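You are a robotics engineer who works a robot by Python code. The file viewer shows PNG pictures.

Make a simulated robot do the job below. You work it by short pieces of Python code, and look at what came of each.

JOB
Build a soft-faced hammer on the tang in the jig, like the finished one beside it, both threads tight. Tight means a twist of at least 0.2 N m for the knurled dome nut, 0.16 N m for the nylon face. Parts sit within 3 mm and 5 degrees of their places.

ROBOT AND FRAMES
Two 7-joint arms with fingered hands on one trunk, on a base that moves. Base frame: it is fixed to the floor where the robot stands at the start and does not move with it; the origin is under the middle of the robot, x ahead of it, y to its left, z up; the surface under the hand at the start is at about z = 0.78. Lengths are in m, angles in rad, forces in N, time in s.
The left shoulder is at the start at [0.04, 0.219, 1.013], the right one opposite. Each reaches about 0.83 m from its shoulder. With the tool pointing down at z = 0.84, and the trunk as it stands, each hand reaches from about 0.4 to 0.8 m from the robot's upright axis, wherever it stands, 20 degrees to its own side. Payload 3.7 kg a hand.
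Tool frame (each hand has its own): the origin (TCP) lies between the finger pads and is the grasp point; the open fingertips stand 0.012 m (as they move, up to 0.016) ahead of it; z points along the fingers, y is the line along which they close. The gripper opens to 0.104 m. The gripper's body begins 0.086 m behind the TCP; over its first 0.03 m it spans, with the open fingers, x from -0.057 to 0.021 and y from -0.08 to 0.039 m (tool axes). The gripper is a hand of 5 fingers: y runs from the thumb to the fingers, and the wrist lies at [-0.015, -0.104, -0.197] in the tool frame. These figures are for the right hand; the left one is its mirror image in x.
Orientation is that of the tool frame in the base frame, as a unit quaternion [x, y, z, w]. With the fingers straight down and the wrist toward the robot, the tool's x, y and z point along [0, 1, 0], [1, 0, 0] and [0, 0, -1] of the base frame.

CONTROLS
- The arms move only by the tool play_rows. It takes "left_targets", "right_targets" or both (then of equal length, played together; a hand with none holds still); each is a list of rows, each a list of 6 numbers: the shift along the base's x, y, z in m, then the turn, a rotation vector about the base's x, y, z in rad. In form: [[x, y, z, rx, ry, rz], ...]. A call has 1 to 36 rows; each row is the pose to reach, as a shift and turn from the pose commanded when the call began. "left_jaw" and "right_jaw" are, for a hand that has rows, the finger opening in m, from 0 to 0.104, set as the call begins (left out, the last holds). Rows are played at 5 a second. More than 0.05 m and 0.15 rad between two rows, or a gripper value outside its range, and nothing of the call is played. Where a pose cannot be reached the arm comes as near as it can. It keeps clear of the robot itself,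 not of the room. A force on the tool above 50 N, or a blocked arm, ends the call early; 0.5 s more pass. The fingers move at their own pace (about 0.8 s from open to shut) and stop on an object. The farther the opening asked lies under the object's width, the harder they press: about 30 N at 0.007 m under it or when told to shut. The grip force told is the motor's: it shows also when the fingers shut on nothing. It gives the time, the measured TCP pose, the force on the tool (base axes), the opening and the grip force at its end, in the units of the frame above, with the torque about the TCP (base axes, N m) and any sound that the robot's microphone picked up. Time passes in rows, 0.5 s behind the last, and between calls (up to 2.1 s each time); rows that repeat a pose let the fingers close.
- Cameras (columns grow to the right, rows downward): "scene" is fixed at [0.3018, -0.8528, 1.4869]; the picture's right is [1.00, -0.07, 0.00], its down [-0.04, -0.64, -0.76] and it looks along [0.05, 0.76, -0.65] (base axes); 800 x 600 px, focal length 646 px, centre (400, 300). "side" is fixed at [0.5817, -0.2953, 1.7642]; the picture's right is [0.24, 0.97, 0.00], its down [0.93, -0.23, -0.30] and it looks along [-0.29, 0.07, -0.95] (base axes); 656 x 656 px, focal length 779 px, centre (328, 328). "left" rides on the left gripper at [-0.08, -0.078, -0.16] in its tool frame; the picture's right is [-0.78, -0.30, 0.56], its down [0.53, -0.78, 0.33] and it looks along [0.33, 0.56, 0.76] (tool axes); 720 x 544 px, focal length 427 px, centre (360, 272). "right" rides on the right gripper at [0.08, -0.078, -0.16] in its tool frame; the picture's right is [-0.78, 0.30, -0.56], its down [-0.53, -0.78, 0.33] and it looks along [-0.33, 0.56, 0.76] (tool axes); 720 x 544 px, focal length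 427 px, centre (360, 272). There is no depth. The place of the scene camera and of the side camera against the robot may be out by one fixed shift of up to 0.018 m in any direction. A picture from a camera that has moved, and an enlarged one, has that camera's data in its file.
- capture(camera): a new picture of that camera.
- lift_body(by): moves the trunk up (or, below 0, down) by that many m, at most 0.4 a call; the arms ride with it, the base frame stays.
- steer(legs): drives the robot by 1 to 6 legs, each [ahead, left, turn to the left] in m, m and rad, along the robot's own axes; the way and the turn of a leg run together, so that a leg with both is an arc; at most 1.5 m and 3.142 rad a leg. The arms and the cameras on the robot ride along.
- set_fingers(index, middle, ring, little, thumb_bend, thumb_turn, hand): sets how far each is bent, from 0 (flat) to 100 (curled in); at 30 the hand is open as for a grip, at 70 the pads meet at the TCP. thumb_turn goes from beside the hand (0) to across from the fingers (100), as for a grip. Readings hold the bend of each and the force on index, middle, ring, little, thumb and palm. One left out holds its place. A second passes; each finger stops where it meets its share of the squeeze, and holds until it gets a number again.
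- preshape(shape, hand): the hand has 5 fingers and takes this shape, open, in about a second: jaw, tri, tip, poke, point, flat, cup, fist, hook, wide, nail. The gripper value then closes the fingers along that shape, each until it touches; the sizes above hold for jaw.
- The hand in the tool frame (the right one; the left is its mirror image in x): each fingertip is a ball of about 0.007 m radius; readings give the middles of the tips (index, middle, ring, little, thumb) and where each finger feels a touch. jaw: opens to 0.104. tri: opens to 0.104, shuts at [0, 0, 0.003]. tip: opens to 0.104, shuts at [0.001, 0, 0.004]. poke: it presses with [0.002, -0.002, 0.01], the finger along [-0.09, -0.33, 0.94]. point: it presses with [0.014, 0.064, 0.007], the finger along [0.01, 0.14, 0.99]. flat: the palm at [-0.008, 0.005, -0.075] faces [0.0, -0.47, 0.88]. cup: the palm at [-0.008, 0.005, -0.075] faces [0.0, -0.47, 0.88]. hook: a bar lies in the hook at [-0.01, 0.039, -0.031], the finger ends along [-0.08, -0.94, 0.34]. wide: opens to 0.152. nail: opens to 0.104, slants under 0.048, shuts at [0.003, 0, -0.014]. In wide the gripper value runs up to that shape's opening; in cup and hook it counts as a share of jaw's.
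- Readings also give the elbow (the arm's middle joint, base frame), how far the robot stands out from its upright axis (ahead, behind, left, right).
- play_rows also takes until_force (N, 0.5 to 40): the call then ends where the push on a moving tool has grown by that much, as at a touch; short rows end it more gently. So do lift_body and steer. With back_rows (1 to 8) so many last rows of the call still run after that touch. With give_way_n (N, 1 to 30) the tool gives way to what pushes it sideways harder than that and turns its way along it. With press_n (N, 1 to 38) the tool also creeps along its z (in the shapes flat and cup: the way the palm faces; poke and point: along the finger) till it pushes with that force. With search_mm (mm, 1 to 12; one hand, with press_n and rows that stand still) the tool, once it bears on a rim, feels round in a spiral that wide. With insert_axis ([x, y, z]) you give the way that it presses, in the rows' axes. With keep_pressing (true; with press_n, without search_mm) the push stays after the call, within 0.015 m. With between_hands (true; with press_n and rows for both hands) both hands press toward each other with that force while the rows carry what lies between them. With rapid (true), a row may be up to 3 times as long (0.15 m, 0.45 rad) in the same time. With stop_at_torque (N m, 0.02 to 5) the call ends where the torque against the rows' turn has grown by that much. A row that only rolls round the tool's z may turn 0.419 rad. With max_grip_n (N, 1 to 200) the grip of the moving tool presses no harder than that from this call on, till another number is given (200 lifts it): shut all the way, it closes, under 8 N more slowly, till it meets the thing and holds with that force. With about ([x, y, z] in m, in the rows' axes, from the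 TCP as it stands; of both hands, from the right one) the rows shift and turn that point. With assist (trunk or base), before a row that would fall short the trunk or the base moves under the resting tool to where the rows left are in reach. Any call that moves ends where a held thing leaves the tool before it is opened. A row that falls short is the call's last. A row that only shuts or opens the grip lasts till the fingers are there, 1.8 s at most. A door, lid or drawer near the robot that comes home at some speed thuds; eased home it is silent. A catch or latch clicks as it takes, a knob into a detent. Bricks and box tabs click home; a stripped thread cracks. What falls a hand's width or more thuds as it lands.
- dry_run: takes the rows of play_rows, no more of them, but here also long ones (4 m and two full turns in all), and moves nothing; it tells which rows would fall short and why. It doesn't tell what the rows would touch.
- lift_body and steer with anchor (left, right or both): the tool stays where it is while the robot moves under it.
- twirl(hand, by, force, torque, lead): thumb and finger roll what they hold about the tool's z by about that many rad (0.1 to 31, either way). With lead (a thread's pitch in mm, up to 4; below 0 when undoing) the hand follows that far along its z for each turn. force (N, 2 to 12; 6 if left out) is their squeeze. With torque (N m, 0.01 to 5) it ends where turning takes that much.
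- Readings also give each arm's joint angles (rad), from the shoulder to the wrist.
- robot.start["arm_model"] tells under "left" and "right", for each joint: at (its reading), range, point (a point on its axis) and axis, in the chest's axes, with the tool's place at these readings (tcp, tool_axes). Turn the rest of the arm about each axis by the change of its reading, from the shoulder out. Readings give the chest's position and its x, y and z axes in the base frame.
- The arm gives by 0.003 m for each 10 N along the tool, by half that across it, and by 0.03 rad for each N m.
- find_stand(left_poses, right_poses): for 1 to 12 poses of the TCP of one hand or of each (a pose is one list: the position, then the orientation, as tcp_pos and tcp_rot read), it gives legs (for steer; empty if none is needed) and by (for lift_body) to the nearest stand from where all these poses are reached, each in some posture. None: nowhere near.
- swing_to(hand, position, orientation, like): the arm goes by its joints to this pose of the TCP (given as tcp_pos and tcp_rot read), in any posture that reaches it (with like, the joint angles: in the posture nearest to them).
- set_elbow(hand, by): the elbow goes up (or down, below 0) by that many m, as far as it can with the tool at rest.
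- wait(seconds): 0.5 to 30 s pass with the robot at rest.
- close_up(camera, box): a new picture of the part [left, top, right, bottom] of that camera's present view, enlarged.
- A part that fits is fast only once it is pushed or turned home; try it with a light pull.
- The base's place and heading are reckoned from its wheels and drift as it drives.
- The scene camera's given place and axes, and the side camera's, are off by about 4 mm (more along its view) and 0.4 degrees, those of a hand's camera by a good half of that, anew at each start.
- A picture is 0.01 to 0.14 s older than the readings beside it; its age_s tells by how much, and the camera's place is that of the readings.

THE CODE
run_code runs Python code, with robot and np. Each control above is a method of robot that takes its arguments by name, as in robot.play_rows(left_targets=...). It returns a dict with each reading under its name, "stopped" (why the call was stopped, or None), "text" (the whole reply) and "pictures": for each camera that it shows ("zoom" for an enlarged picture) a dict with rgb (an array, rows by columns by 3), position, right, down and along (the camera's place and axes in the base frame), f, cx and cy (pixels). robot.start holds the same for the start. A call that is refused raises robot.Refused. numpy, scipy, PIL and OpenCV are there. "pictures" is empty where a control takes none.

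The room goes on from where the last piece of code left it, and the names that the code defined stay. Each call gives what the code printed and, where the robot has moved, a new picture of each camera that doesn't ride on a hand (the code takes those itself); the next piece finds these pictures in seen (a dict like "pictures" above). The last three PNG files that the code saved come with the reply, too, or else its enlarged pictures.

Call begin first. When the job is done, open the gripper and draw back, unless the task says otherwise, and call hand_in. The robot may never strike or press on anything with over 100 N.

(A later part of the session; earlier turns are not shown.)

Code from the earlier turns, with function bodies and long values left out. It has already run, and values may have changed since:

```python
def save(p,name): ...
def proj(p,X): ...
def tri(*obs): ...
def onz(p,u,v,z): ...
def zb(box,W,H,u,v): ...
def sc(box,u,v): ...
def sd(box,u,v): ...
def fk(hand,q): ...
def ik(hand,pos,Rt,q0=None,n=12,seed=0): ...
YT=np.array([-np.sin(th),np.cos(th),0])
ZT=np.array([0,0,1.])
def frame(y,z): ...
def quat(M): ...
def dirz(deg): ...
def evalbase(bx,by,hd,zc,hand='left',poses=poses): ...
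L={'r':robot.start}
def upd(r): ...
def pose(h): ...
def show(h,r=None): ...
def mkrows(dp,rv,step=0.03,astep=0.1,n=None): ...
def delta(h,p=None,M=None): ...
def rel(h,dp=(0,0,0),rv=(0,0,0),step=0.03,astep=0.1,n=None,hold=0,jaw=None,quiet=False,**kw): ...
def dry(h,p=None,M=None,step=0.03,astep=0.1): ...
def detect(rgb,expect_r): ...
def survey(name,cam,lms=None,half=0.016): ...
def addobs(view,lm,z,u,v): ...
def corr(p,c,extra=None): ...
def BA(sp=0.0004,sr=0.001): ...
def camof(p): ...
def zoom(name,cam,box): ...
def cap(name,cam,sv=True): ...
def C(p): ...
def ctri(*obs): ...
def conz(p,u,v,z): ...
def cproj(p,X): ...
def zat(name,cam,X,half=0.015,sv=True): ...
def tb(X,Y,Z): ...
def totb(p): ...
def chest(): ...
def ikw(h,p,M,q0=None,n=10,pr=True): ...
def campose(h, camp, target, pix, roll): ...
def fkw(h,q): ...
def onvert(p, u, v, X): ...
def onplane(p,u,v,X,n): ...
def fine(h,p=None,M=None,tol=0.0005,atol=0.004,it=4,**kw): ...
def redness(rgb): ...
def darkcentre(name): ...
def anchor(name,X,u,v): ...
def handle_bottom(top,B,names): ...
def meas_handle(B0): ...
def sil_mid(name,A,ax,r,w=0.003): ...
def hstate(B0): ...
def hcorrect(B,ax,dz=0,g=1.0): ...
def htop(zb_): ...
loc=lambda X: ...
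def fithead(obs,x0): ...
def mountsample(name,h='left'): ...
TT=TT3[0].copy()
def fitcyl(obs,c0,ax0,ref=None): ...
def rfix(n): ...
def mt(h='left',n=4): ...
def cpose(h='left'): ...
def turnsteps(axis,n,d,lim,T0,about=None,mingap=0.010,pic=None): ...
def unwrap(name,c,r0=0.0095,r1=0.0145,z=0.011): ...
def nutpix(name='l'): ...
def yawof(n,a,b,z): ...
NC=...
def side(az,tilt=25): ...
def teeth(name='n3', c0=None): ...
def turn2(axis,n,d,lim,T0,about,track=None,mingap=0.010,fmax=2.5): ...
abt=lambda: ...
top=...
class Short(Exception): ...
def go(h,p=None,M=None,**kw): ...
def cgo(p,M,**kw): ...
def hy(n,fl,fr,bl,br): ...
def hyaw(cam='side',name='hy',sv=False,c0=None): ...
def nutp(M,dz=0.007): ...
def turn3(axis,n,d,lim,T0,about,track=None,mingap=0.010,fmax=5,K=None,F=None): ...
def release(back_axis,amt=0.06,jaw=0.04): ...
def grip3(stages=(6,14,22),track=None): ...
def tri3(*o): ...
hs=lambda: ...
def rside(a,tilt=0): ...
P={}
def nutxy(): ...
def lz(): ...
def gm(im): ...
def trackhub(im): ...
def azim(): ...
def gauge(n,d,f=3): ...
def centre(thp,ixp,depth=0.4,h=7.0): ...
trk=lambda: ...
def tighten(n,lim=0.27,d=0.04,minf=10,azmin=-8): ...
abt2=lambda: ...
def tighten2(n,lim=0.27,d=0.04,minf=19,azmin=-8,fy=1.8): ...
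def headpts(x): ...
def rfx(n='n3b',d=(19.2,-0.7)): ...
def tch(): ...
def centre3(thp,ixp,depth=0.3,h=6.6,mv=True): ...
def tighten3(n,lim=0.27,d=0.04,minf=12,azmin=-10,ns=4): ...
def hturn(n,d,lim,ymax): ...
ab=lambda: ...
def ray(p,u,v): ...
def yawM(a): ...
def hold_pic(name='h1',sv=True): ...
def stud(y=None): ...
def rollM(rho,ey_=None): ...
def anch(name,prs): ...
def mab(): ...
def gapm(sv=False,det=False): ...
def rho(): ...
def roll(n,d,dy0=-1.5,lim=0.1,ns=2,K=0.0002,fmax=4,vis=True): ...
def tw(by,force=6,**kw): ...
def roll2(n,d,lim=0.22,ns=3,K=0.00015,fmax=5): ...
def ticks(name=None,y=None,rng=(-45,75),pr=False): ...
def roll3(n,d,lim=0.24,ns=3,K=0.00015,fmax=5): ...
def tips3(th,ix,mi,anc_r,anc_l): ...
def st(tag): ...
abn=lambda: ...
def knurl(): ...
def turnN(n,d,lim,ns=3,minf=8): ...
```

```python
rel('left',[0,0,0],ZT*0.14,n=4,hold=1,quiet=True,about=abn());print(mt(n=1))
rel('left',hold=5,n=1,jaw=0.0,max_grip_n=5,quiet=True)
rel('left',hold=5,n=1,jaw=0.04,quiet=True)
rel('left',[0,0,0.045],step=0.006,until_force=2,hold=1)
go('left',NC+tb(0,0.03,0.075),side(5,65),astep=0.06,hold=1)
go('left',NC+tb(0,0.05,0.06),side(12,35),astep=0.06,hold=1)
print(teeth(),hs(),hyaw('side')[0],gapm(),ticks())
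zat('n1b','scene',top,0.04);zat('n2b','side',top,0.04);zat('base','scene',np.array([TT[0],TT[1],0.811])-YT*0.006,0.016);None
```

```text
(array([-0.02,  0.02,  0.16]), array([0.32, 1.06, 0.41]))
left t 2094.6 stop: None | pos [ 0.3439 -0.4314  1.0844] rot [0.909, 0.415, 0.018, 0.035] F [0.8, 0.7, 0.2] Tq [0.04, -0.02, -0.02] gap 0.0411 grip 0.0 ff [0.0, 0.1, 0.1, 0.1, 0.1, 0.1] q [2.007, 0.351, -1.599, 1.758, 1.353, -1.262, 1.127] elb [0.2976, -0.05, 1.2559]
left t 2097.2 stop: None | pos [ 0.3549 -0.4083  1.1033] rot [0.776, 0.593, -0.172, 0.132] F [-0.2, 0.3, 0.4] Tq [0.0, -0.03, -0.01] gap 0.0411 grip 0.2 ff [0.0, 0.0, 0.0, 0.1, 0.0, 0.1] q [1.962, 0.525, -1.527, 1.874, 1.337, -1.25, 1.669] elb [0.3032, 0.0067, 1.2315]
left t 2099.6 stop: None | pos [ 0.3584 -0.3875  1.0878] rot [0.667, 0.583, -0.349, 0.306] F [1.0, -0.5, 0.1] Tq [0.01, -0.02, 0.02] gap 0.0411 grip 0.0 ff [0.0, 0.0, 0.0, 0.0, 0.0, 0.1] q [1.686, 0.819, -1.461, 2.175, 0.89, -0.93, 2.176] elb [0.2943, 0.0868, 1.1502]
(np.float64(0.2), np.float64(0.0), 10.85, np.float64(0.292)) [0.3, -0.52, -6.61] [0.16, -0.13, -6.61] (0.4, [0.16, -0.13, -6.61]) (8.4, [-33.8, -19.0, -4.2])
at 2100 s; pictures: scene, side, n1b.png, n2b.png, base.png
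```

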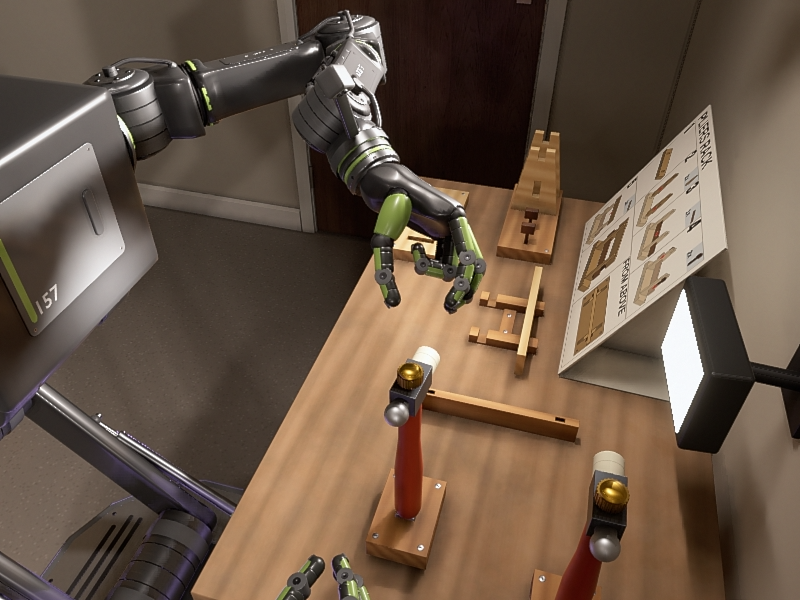

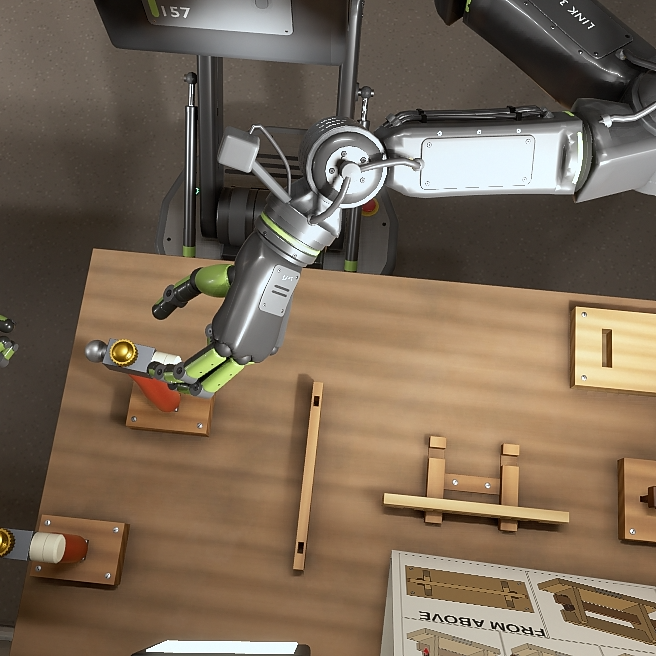

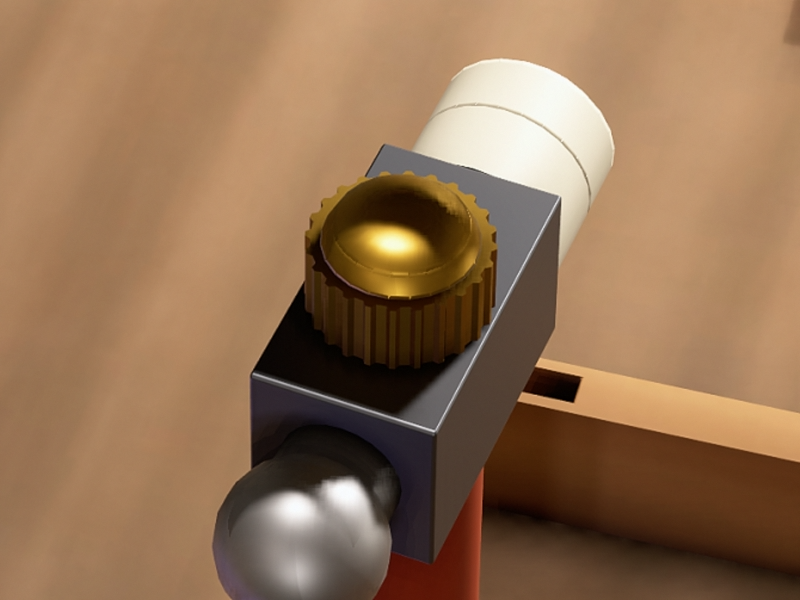

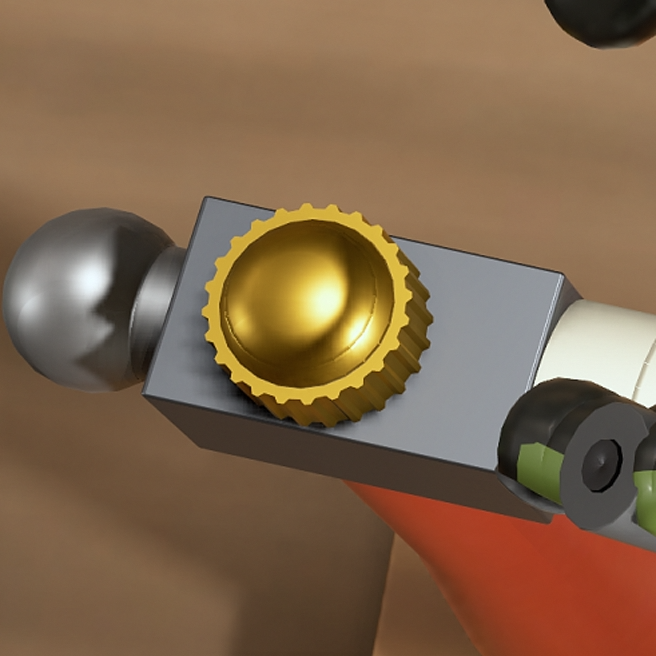

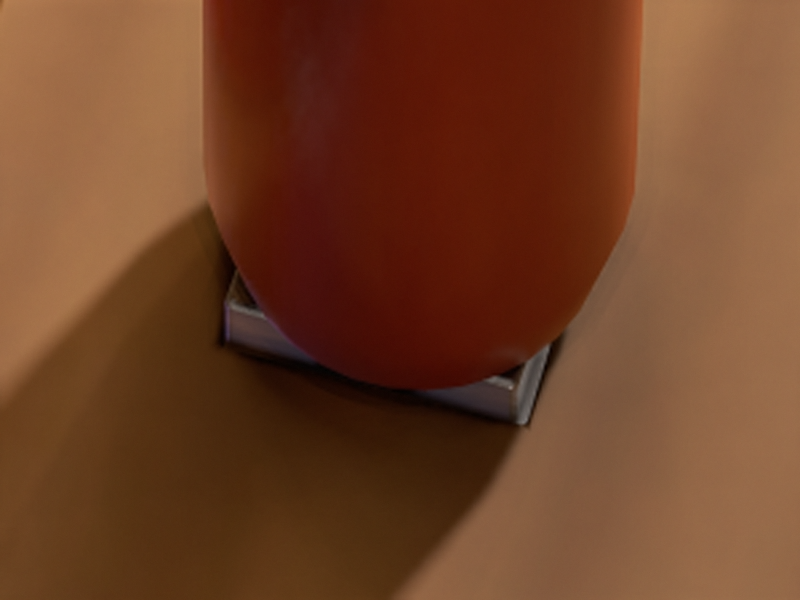

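```python
upd(robot.preshape(shape='tip',hand='left'));rel('left',hold=4,n=1,jaw=0.037,max_grip_n=6,quiet=True)
go('left',nutp(side(0,42))+[0,0,0.045],side(0,42),astep=0.06,hold=1)
M=side(-18,42)
go('left',nutp(M)+[0,0,0.04],M,astep=0.04,hold=1)
go('left',nutp(M)+[0,0,0.012],M,step=0.005,until_force=2,hold=1)
print(azim(),teeth(),hs(),L['r']['chest position'])
zat('n1b','scene',top,0.05);zat('n2b','side',top,0.05);zat('n3b','right',top,0.05);None
```

```text
left t 2104.5 stop: None | pos [ 0.3405 -0.4333  1.0835] rot [0.75, 0.524, -0.331, 0.229] F [-1.0, 0.3, 0.4] Tq [-0.03, -0.01, 0.01] gap 0.0389 grip 0.1 ff [0.1, 0.0, 0.0, 0.0, 0.1, 0.0] q [1.754, 0.665, -1.513, 1.998, 1.136, -0.852, 1.85] elb [0.3091, 0.0409, 1.1746]
left t 2106.5 stop: None | pos [ 0.343  -0.4321  1.0775] rot [0.821, 0.399, -0.367, 0.181] F [0.3, 0.0, -0.4] Tq [0.01, 0.02, -0.03] gap 0.0389 grip 0.1 ff [0.0, 0.1, 0.1, 0.1, 0.0, 0.0] q [1.682, 0.675, -1.478, 1.806, 1.637, -0.693, 1.141] elb [0.3121, 0.0449, 1.1574]
left t 2108.1 stop: None | pos [ 0.3454 -0.4343  1.0495] rot [0.821, 0.401, -0.366, 0.178] F [1.0, 0.2, 0.0] Tq [0.04, 0.01, -0.01] gap 0.0389 grip 0.0 ff [0.1, 0.0, 0.0, 0.0, 0.1, 0.0] q [1.634, 0.674, -1.501, 1.812, 1.585, -0.658, 1.143] elb [0.3121, 0.0419, 1.1438]
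-18.032334446685848 (np.float64(0.2), np.float64(0.0), 10.75, np.float64(0.287)) [0.02, -0.48, -6.26] [-0.1031, -0.2362, 1.1253]
at 2108 s; pictures: scene, side, n1b.png, n2b.png, n3b.png
```

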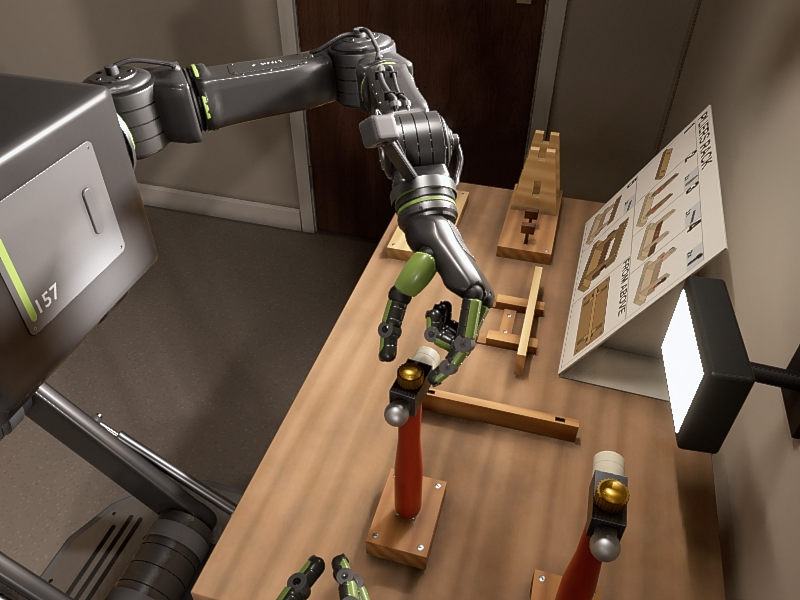

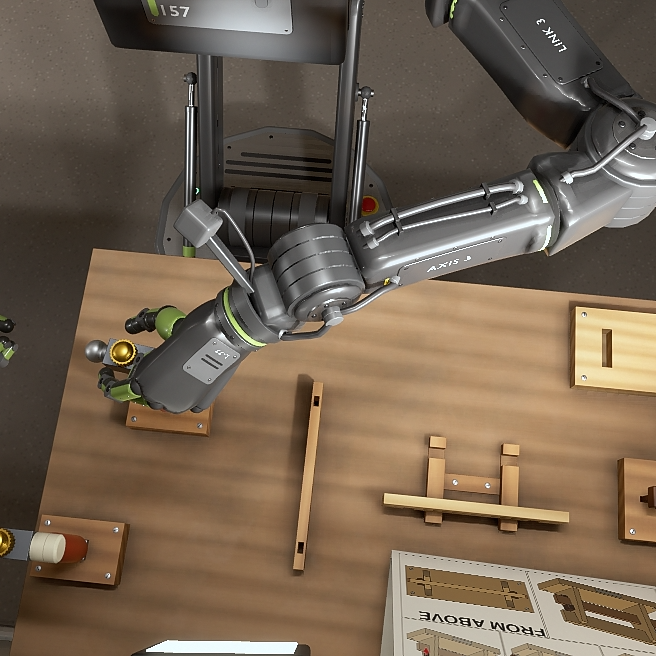

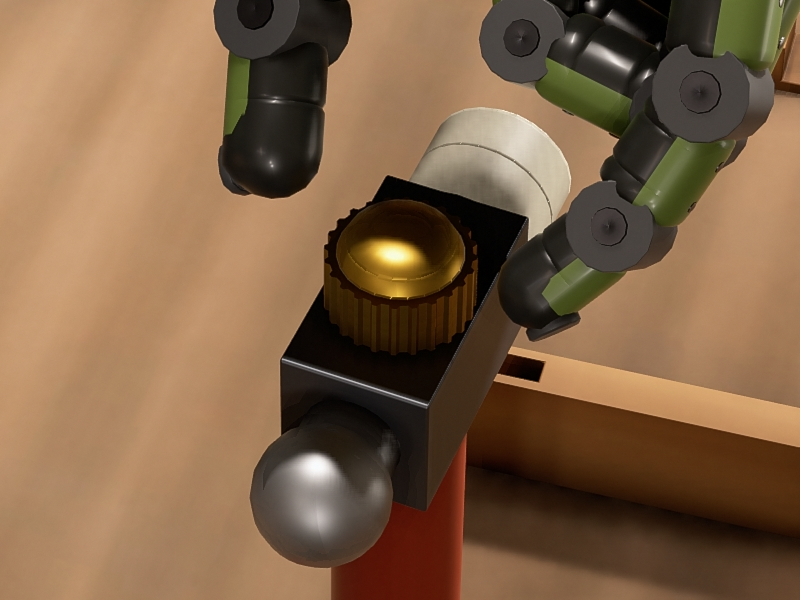

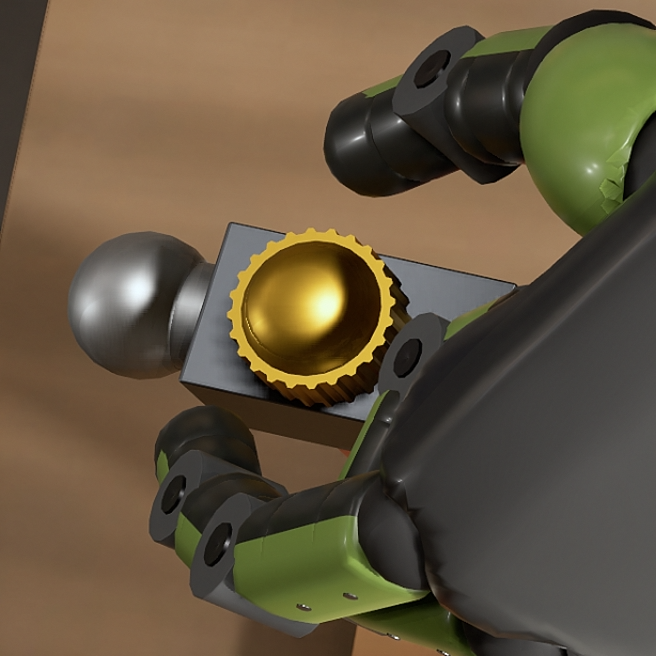

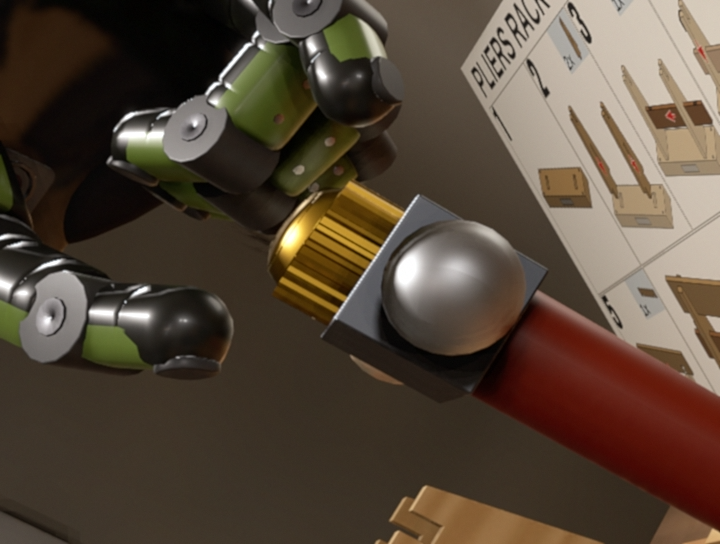

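```python
TL=48
M=side(-18,TL)
go('left',nutp(M)+[0,0,0.012],M,astep=0.04,hold=1)
go('left',nutp(M)+tb(0.0003,0.0003,0.0),M,step=0.003,until_force=2,hold=1)
print(azim(),teeth(),hs(),L['r']['chest position'])
def pics():
    zat('n1b','scene',top,0.04);zat('n2b','side',top,0.04);zat('n3b','right',top,0.04)
pics()
```

```text
left t 2109.3 stop: None | pos [ 0.3415 -0.4336  1.0503] rot [0.838, 0.411, -0.323, 0.155] F [0.7, 0.0, 0.2] Tq [0.01, 0.0, -0.04] gap 0.0389 grip 0.1 ff [0.0, 0.1, 0.0, 0.0, 0.0, 0.0] q [1.709, 0.644, -1.545, 1.817, 1.548, -0.726, 1.178] elb [0.3169, 0.0328, 1.1638]
left t 2110.7 stop: None | pos [ 0.3475 -0.4328  1.039 ] rot [0.839, 0.409, -0.322, 0.159] F [1.0, 0.3, -0.4] Tq [0.0, -0.01, 0.01] gap 0.0389 grip 0.0 ff [0.1, 0.1, 0.0, 0.0, 0.0, 0.0] q [1.681, 0.649, -1.553, 1.819, 1.517, -0.7, 1.176] elb [0.3126, 0.0364, 1.1559]
-17.731811214309964 (np.float64(0.2), np.float64(0.0), 10.75, np.float64(0.287)) [0.03, -0.51, -6.16] [-0.1033, -0.2365, 1.1238]
at 2111 s; pictures: scene, side, n1b.png, n2b.png, n3b.png
```

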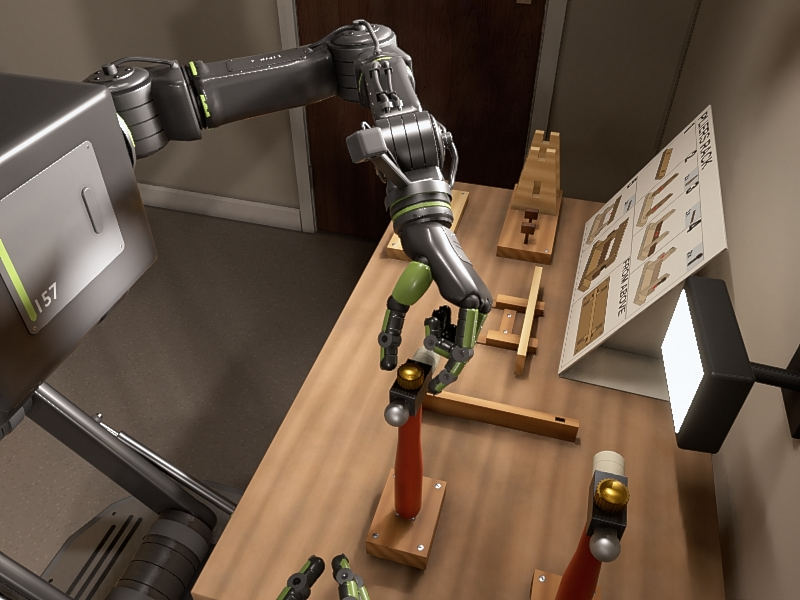

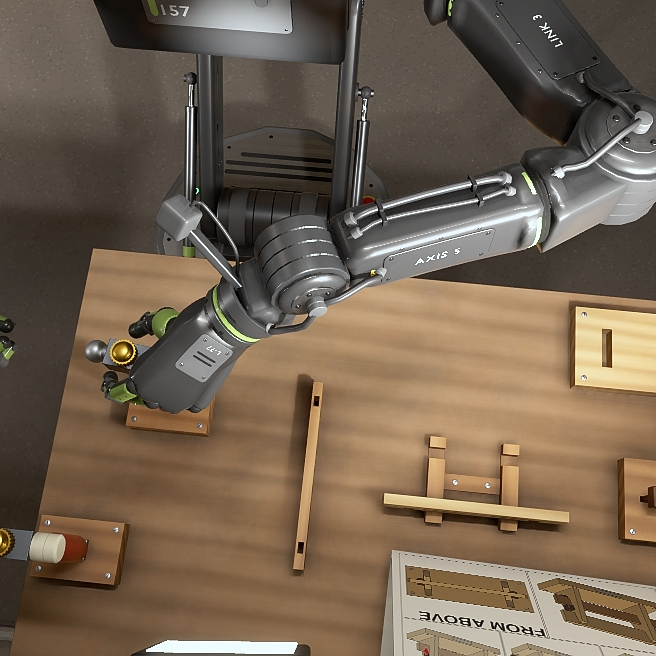

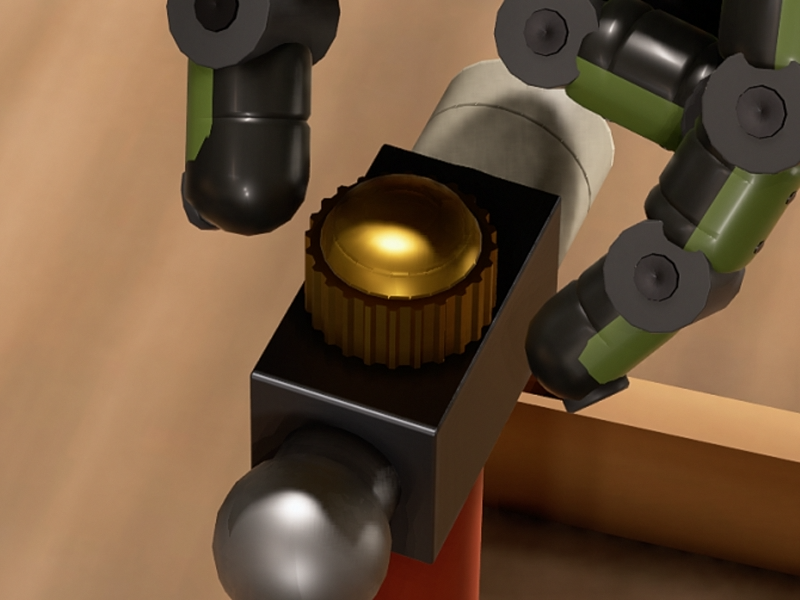

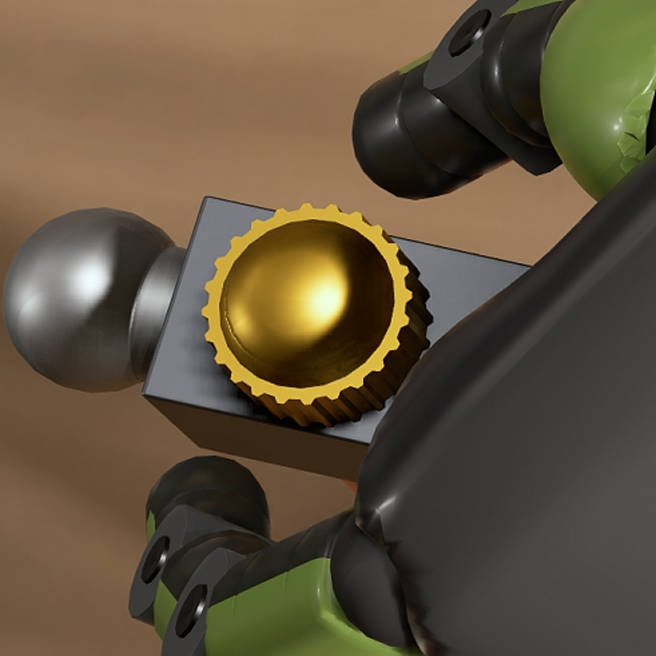

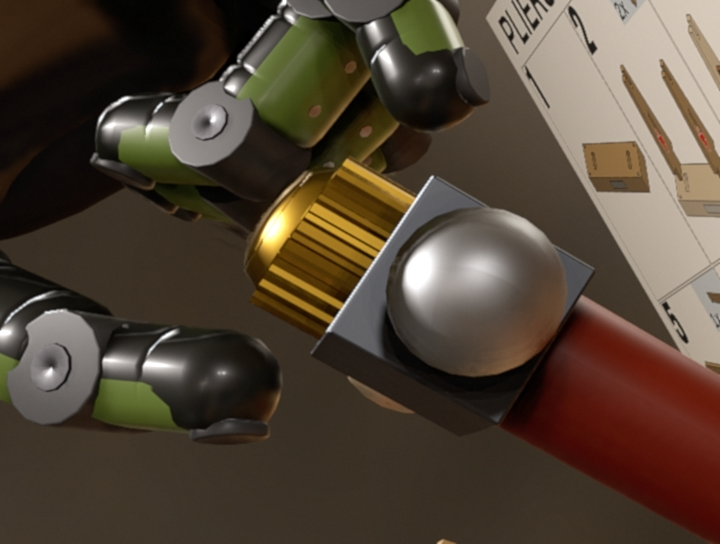

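```python
import inspect
y=hs();print(y,hyaw('side')[0],teeth())
hf=headpts(y)
b_=12.95;a0=-19.8;a1=26
prs=[((a0,-b_,0),(329,331)),]
print(P.keys())
for X in [(-b_,a0,0),(b_,a0,0),(-b_,a1,0),(b_,a1,0),(-b_,-a1,0),(a0,-b_,0),(a1,-b_,0),(a0,b_,0),(a1,b_,0)]:
    print(X,np.round(cproj('n3b',hf(*X)),1))
print(P['n3b']['cx'],P['n3b']['cy'])
```

```text
[0.03, -0.51, -6.16] [0.23, 0.37, -6.58] (np.float64(0.2), np.float64(0.0), 10.75, np.float64(0.287))
dict_keys(['n3_full', 'n3', 'hy_full', 'hy', 'rc', 'n1b_full', 'n1b', 'n2b_full', 'n2b', 'n3b_full', 'n3b', 'base_full', 'base', 'lc', 'lz', 'n0b_full', 'n0b', 'f1_full', 'f1', 'f2_full', 'f2', 'f3_full', 'f3', 'f4_full', 'f4', 'h0_full', 'h0', 'h1_full', 'h1', 'hy2_full', 'hy2', 'g2_full', 'g2', 'g_before', 'ga_full', 'ga', 'tk_full', 'tk', 's0', 's1', 'z1', 'z2', 'z1_full', 'z2_full', 'kn_full', 'kn'])
(-12.95, -19.8, 0) [315.  336.2]
(12.95, -19.8, 0) [422.2 178.7]
(-12.95, 26, 0) [297.7 361.7]
(12.95, 26, 0) [392.6 222.2]
(-12.95, -26, 0) [317.7 332.2]
(-19.8, -12.95, 0) [283.2 383. ]
(26, -12.95, 0) [467.9 111.5]
(-19.8, 12.95, 0) [275.3 394.6]
(26, 12.95, 0) [447.6 141.3]
1286.4 215.8
at 2111 s; pictures: 5519_zoom.png, 5521_zoom.png, 5523_zoom.png
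```

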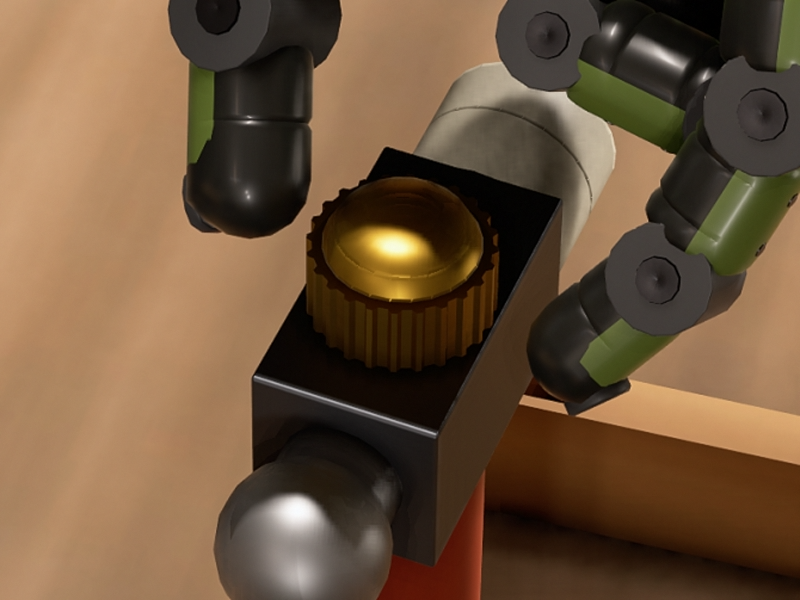

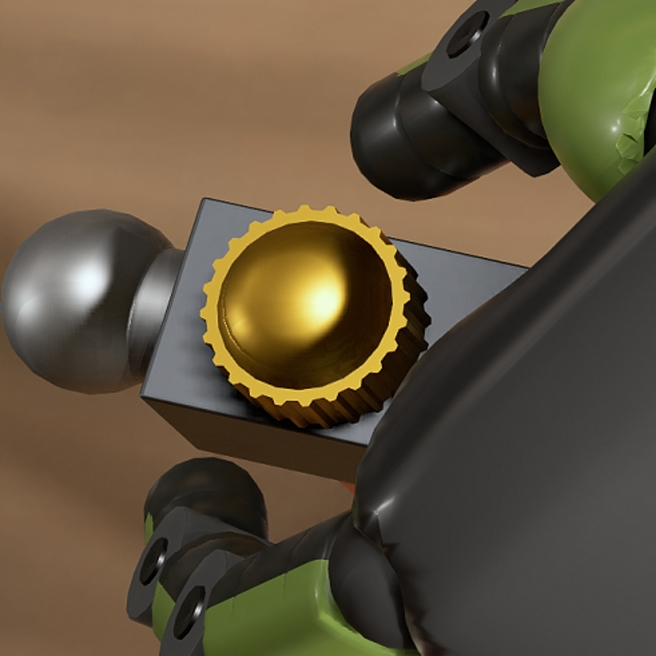

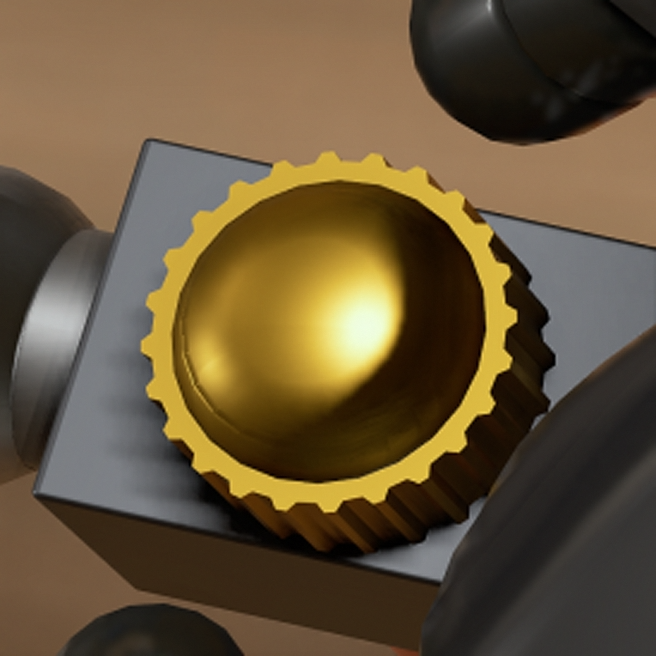

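```python
rfx.__defaults__=('n3b',(12.7,-4.9))
centre3((248,178,411,140,229,381),(579,347,208,510,425,82),depth=0.3,h=6.2,mv=False)
print(azim(),L['r']['left_fingertips'],L['r']['left_finger_gap'])
print(pose('left')[0]-nutp(pose('left')[1]))
```

```text
[-22.5   7.9   7.5] [26.  -8.3  7.9] [ 1.7 -0.2  7.7] move [-0.8 -0.4 -1.5]
-17.731811214309964 [[-0.0008, 0.0247, 0.0043], [0.0089, -0.0037, -0.0474], [0.0246, -0.007, -0.0565], [0.0354, -0.0077, -0.0614], [0.0006, -0.0267, 0.0034]] 0.0389
[0.004  0.0008 0.001 ]
at 2111 s; pictures: 5525_zoom.png
```

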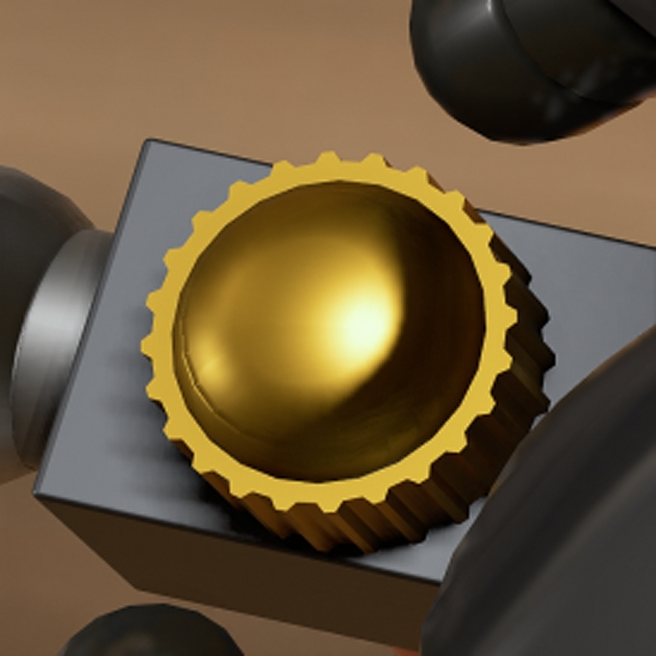

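```python
rel('left',tb(-0.0008,-0.0004,-0.0015),-ZT*np.radians(2.0),n=3,hold=1,until_force=2,quiet=True,about=list(map(float,abt2())))
print(azim());T0,F0=mt(n=4);print(T0,F0)
pics()
```

```text
-19.818000683984955
[-0.025   0.01   -0.0225] [ 0.1525  0.12   -0.0675]
at 2114 s; pictures: scene, side, n1b.png, n2b.png, n3b.png
```

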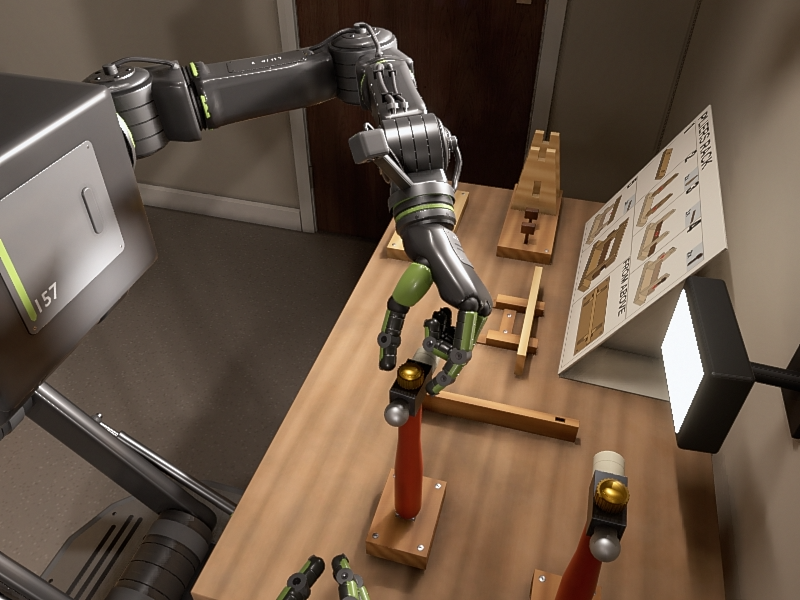

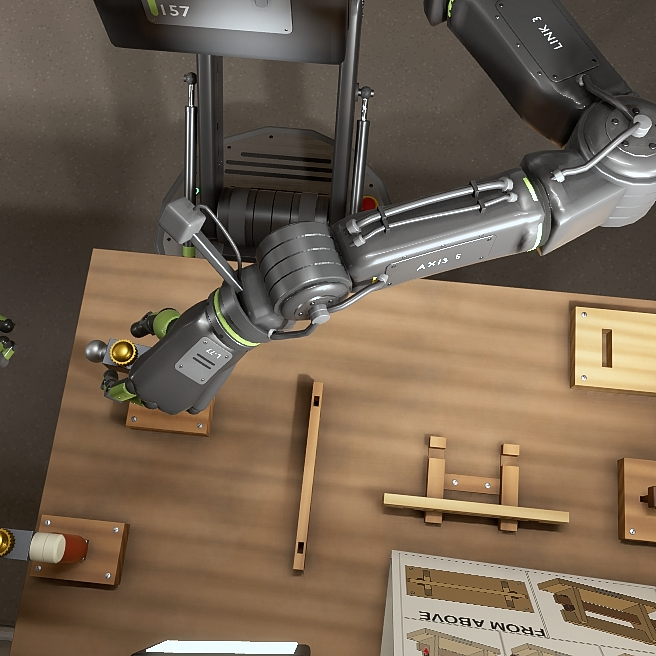

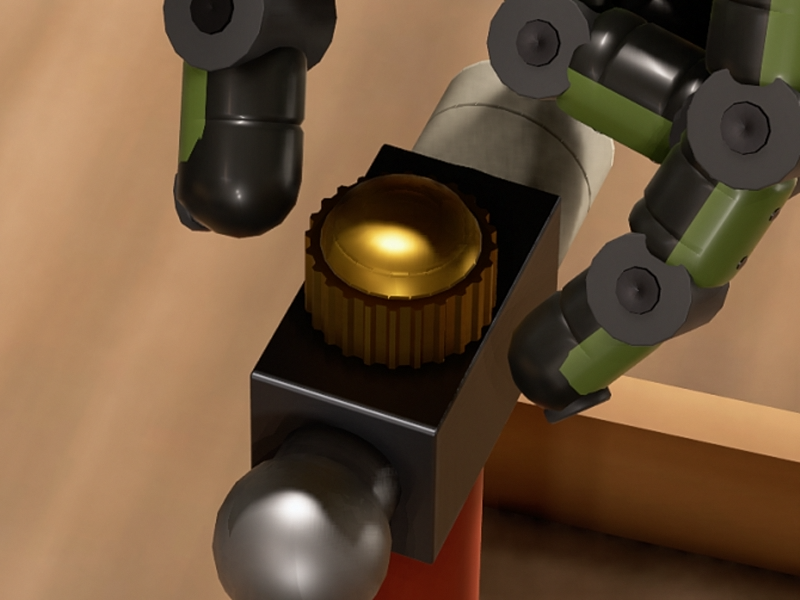

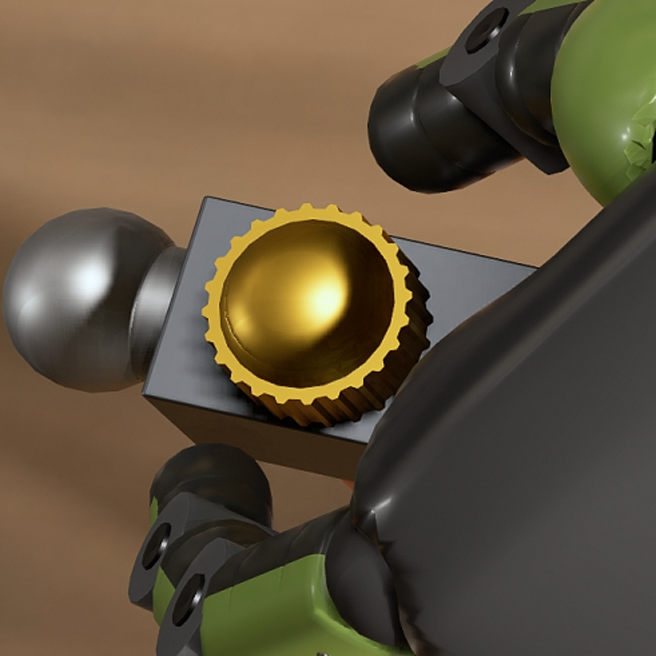

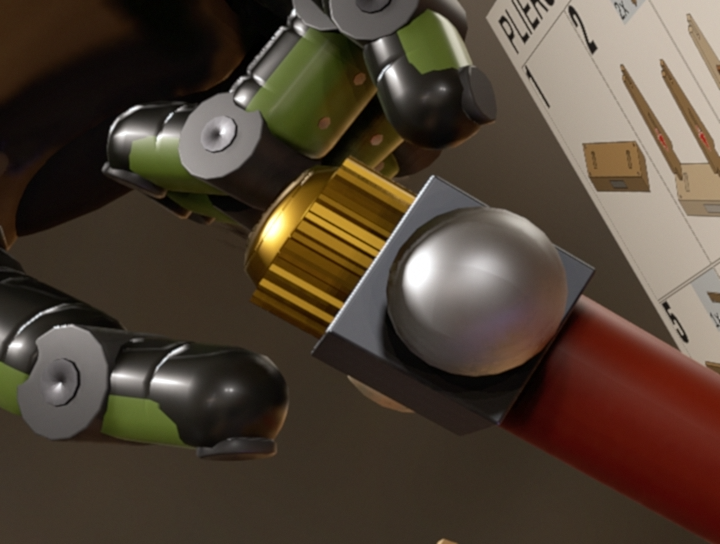

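```python
centre3((241,179,428,132,238,394),(563,354,211,497,431,96),depth=0.3,h=6.2,mv=False)
print(hs())
```

```text
[-23.8   9.1   5.7] [24.2 -8.7  6.3] [0.2 0.2 6. ] move [ 0.8 -0.8  0.2]
[0.05, -0.52, -6.11]
at 2114 s; pictures: 5539_zoom.png, 5541_zoom.png
```

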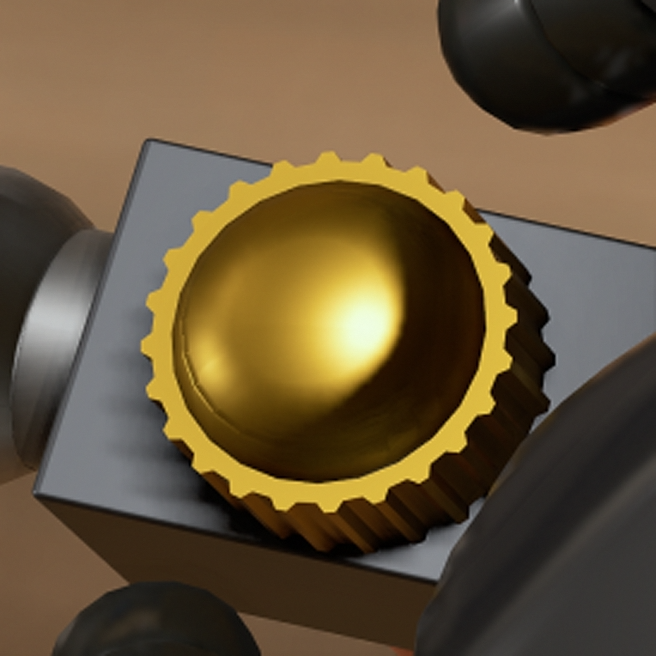

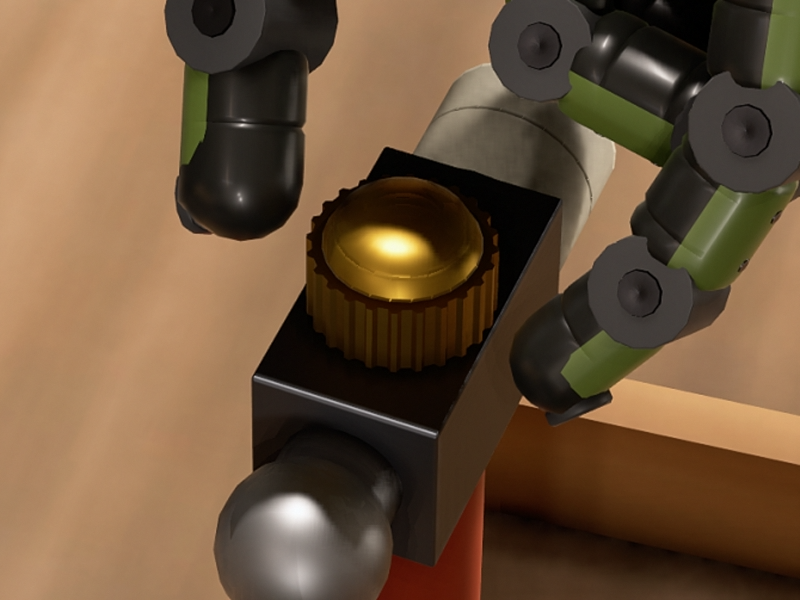

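```python
rel('left',tb(0.0006,-0.0006,0.0002),n=2,hold=1,until_force=2,quiet=True)
T0=np.zeros(3)
trk=lambda:([float(x) for x in teeth()[:3]],hs())
ok=grip3((6,13),track=trk);print(ok,tch());pics()
```

```text
6 None [ 0.    0.01 -0.01] [-0.3  0.2  0.3] 0.0209 [4.9, 0.0, 0.0, 0.0, 5.2, 0.0] [[-0.9, 16.6, 3.6], [-0.1, -17.3, 2.4]] ([2.0, -0.8, 11.1], [1.8, -1.36, -6.04])
13 None [ 0.01   0.005 -0.005] [-0.   0.4 -0. ] 0.0207 [11.9, 0.0, 0.0, 0.1, 12.3, 0.0] [[-0.2, 17.7, 4.1], [0.2, -16.2, 2.9]] ([2.6, -0.4, 11.07], [2.39, -1.03, -6.19])
True [[-0.1, -5.3, -0.9], [-0.1, 5.7, -0.7]]
at 2122 s; pictures: scene, side, n1b.png, n2b.png, n3b.png
```

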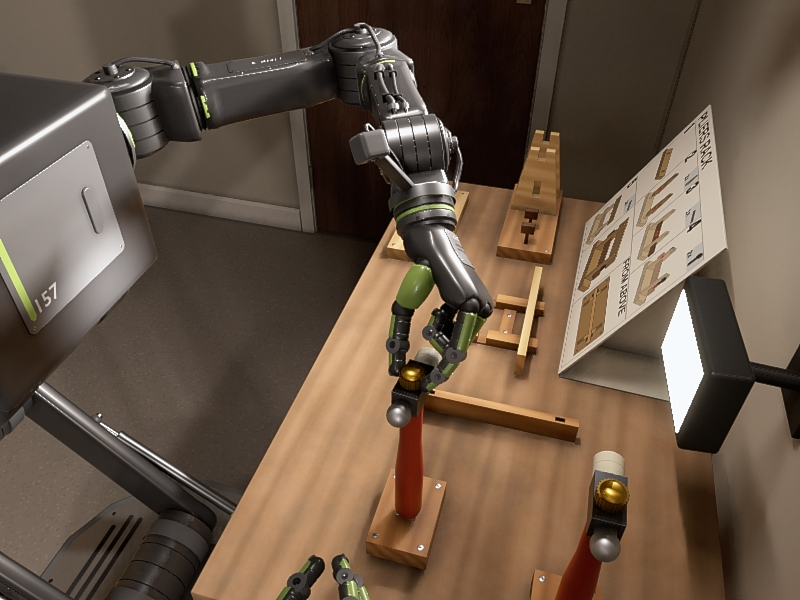

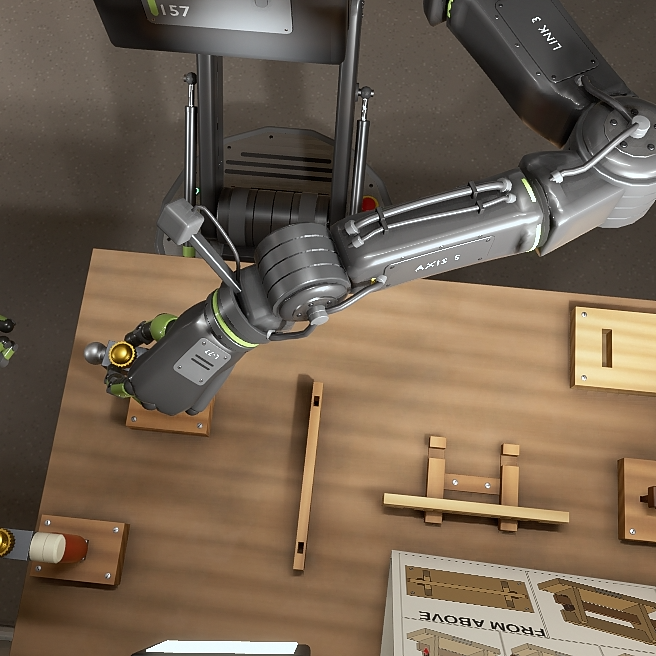

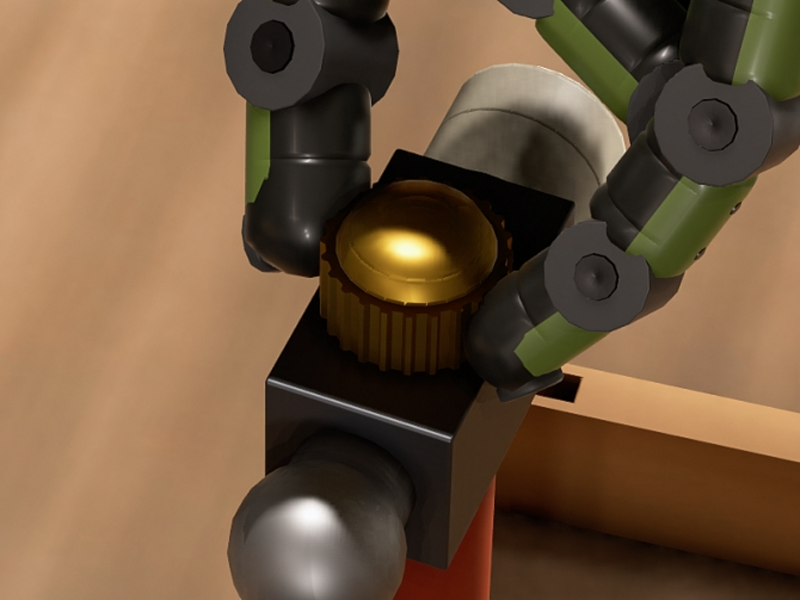

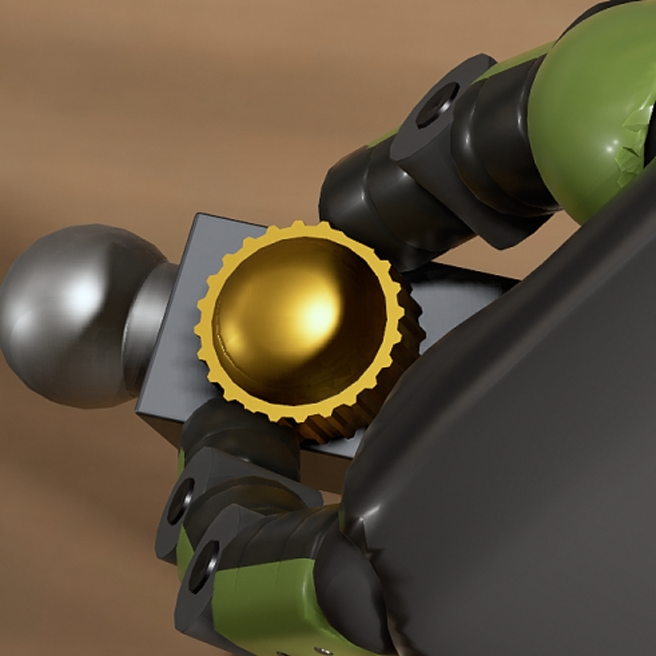

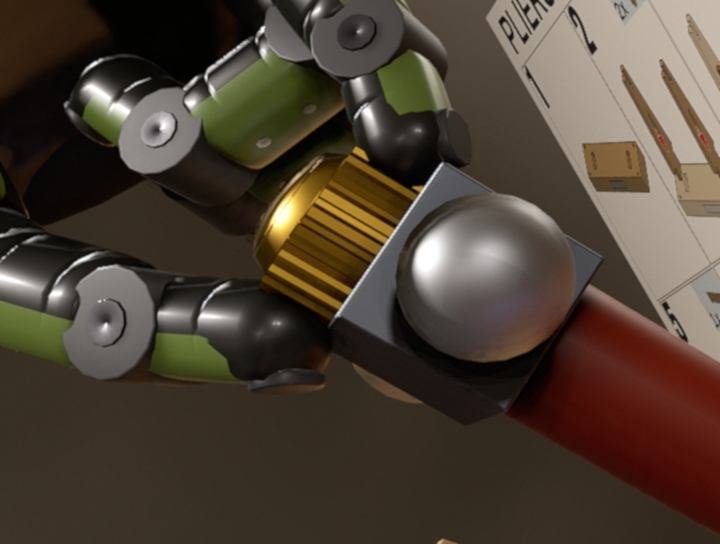

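```python
rel('left',tb(-0.0019,0.0004,0),n=4,hold=1,until_force=3,quiet=True);print(trk())
ok=grip3((20,26),track=trk);print(ok,tch())
```

```text
([1.2, -0.2, 11.11], [1.1, -0.71, -5.88])
20 None [-0.035 -0.02  -0.035] [ 0.1 -0.6  0.1] 0.0185 [17.8, 0.0, 0.0, 0.1, 17.5, 0.0] [[-2.0, 16.0, 4.6], [0.3, -17.0, 2.6]] ([0.8, 0.0, 11.91], [0.87, -0.47, -5.91])
26 None [-0.06  -0.07  -0.025] [ 0.3 -0.2  0.2] 0.0172 [25.1, 0.0, 0.0, 0.0, 24.9, 0.0] [[-0.7, 15.9, 3.3], [-0.8, -16.2, 3.5]] ([1.2, 0.0, 13.58], [1.26, -0.64, -4.33])
True [[-0.1, -2.7, 0.7], [-0.5, 4.9, -0.3]]
at 2130 s; pictures: scene, side, 5575_zoom.png, 5580_zoom.png, 5582_zoom.png
```

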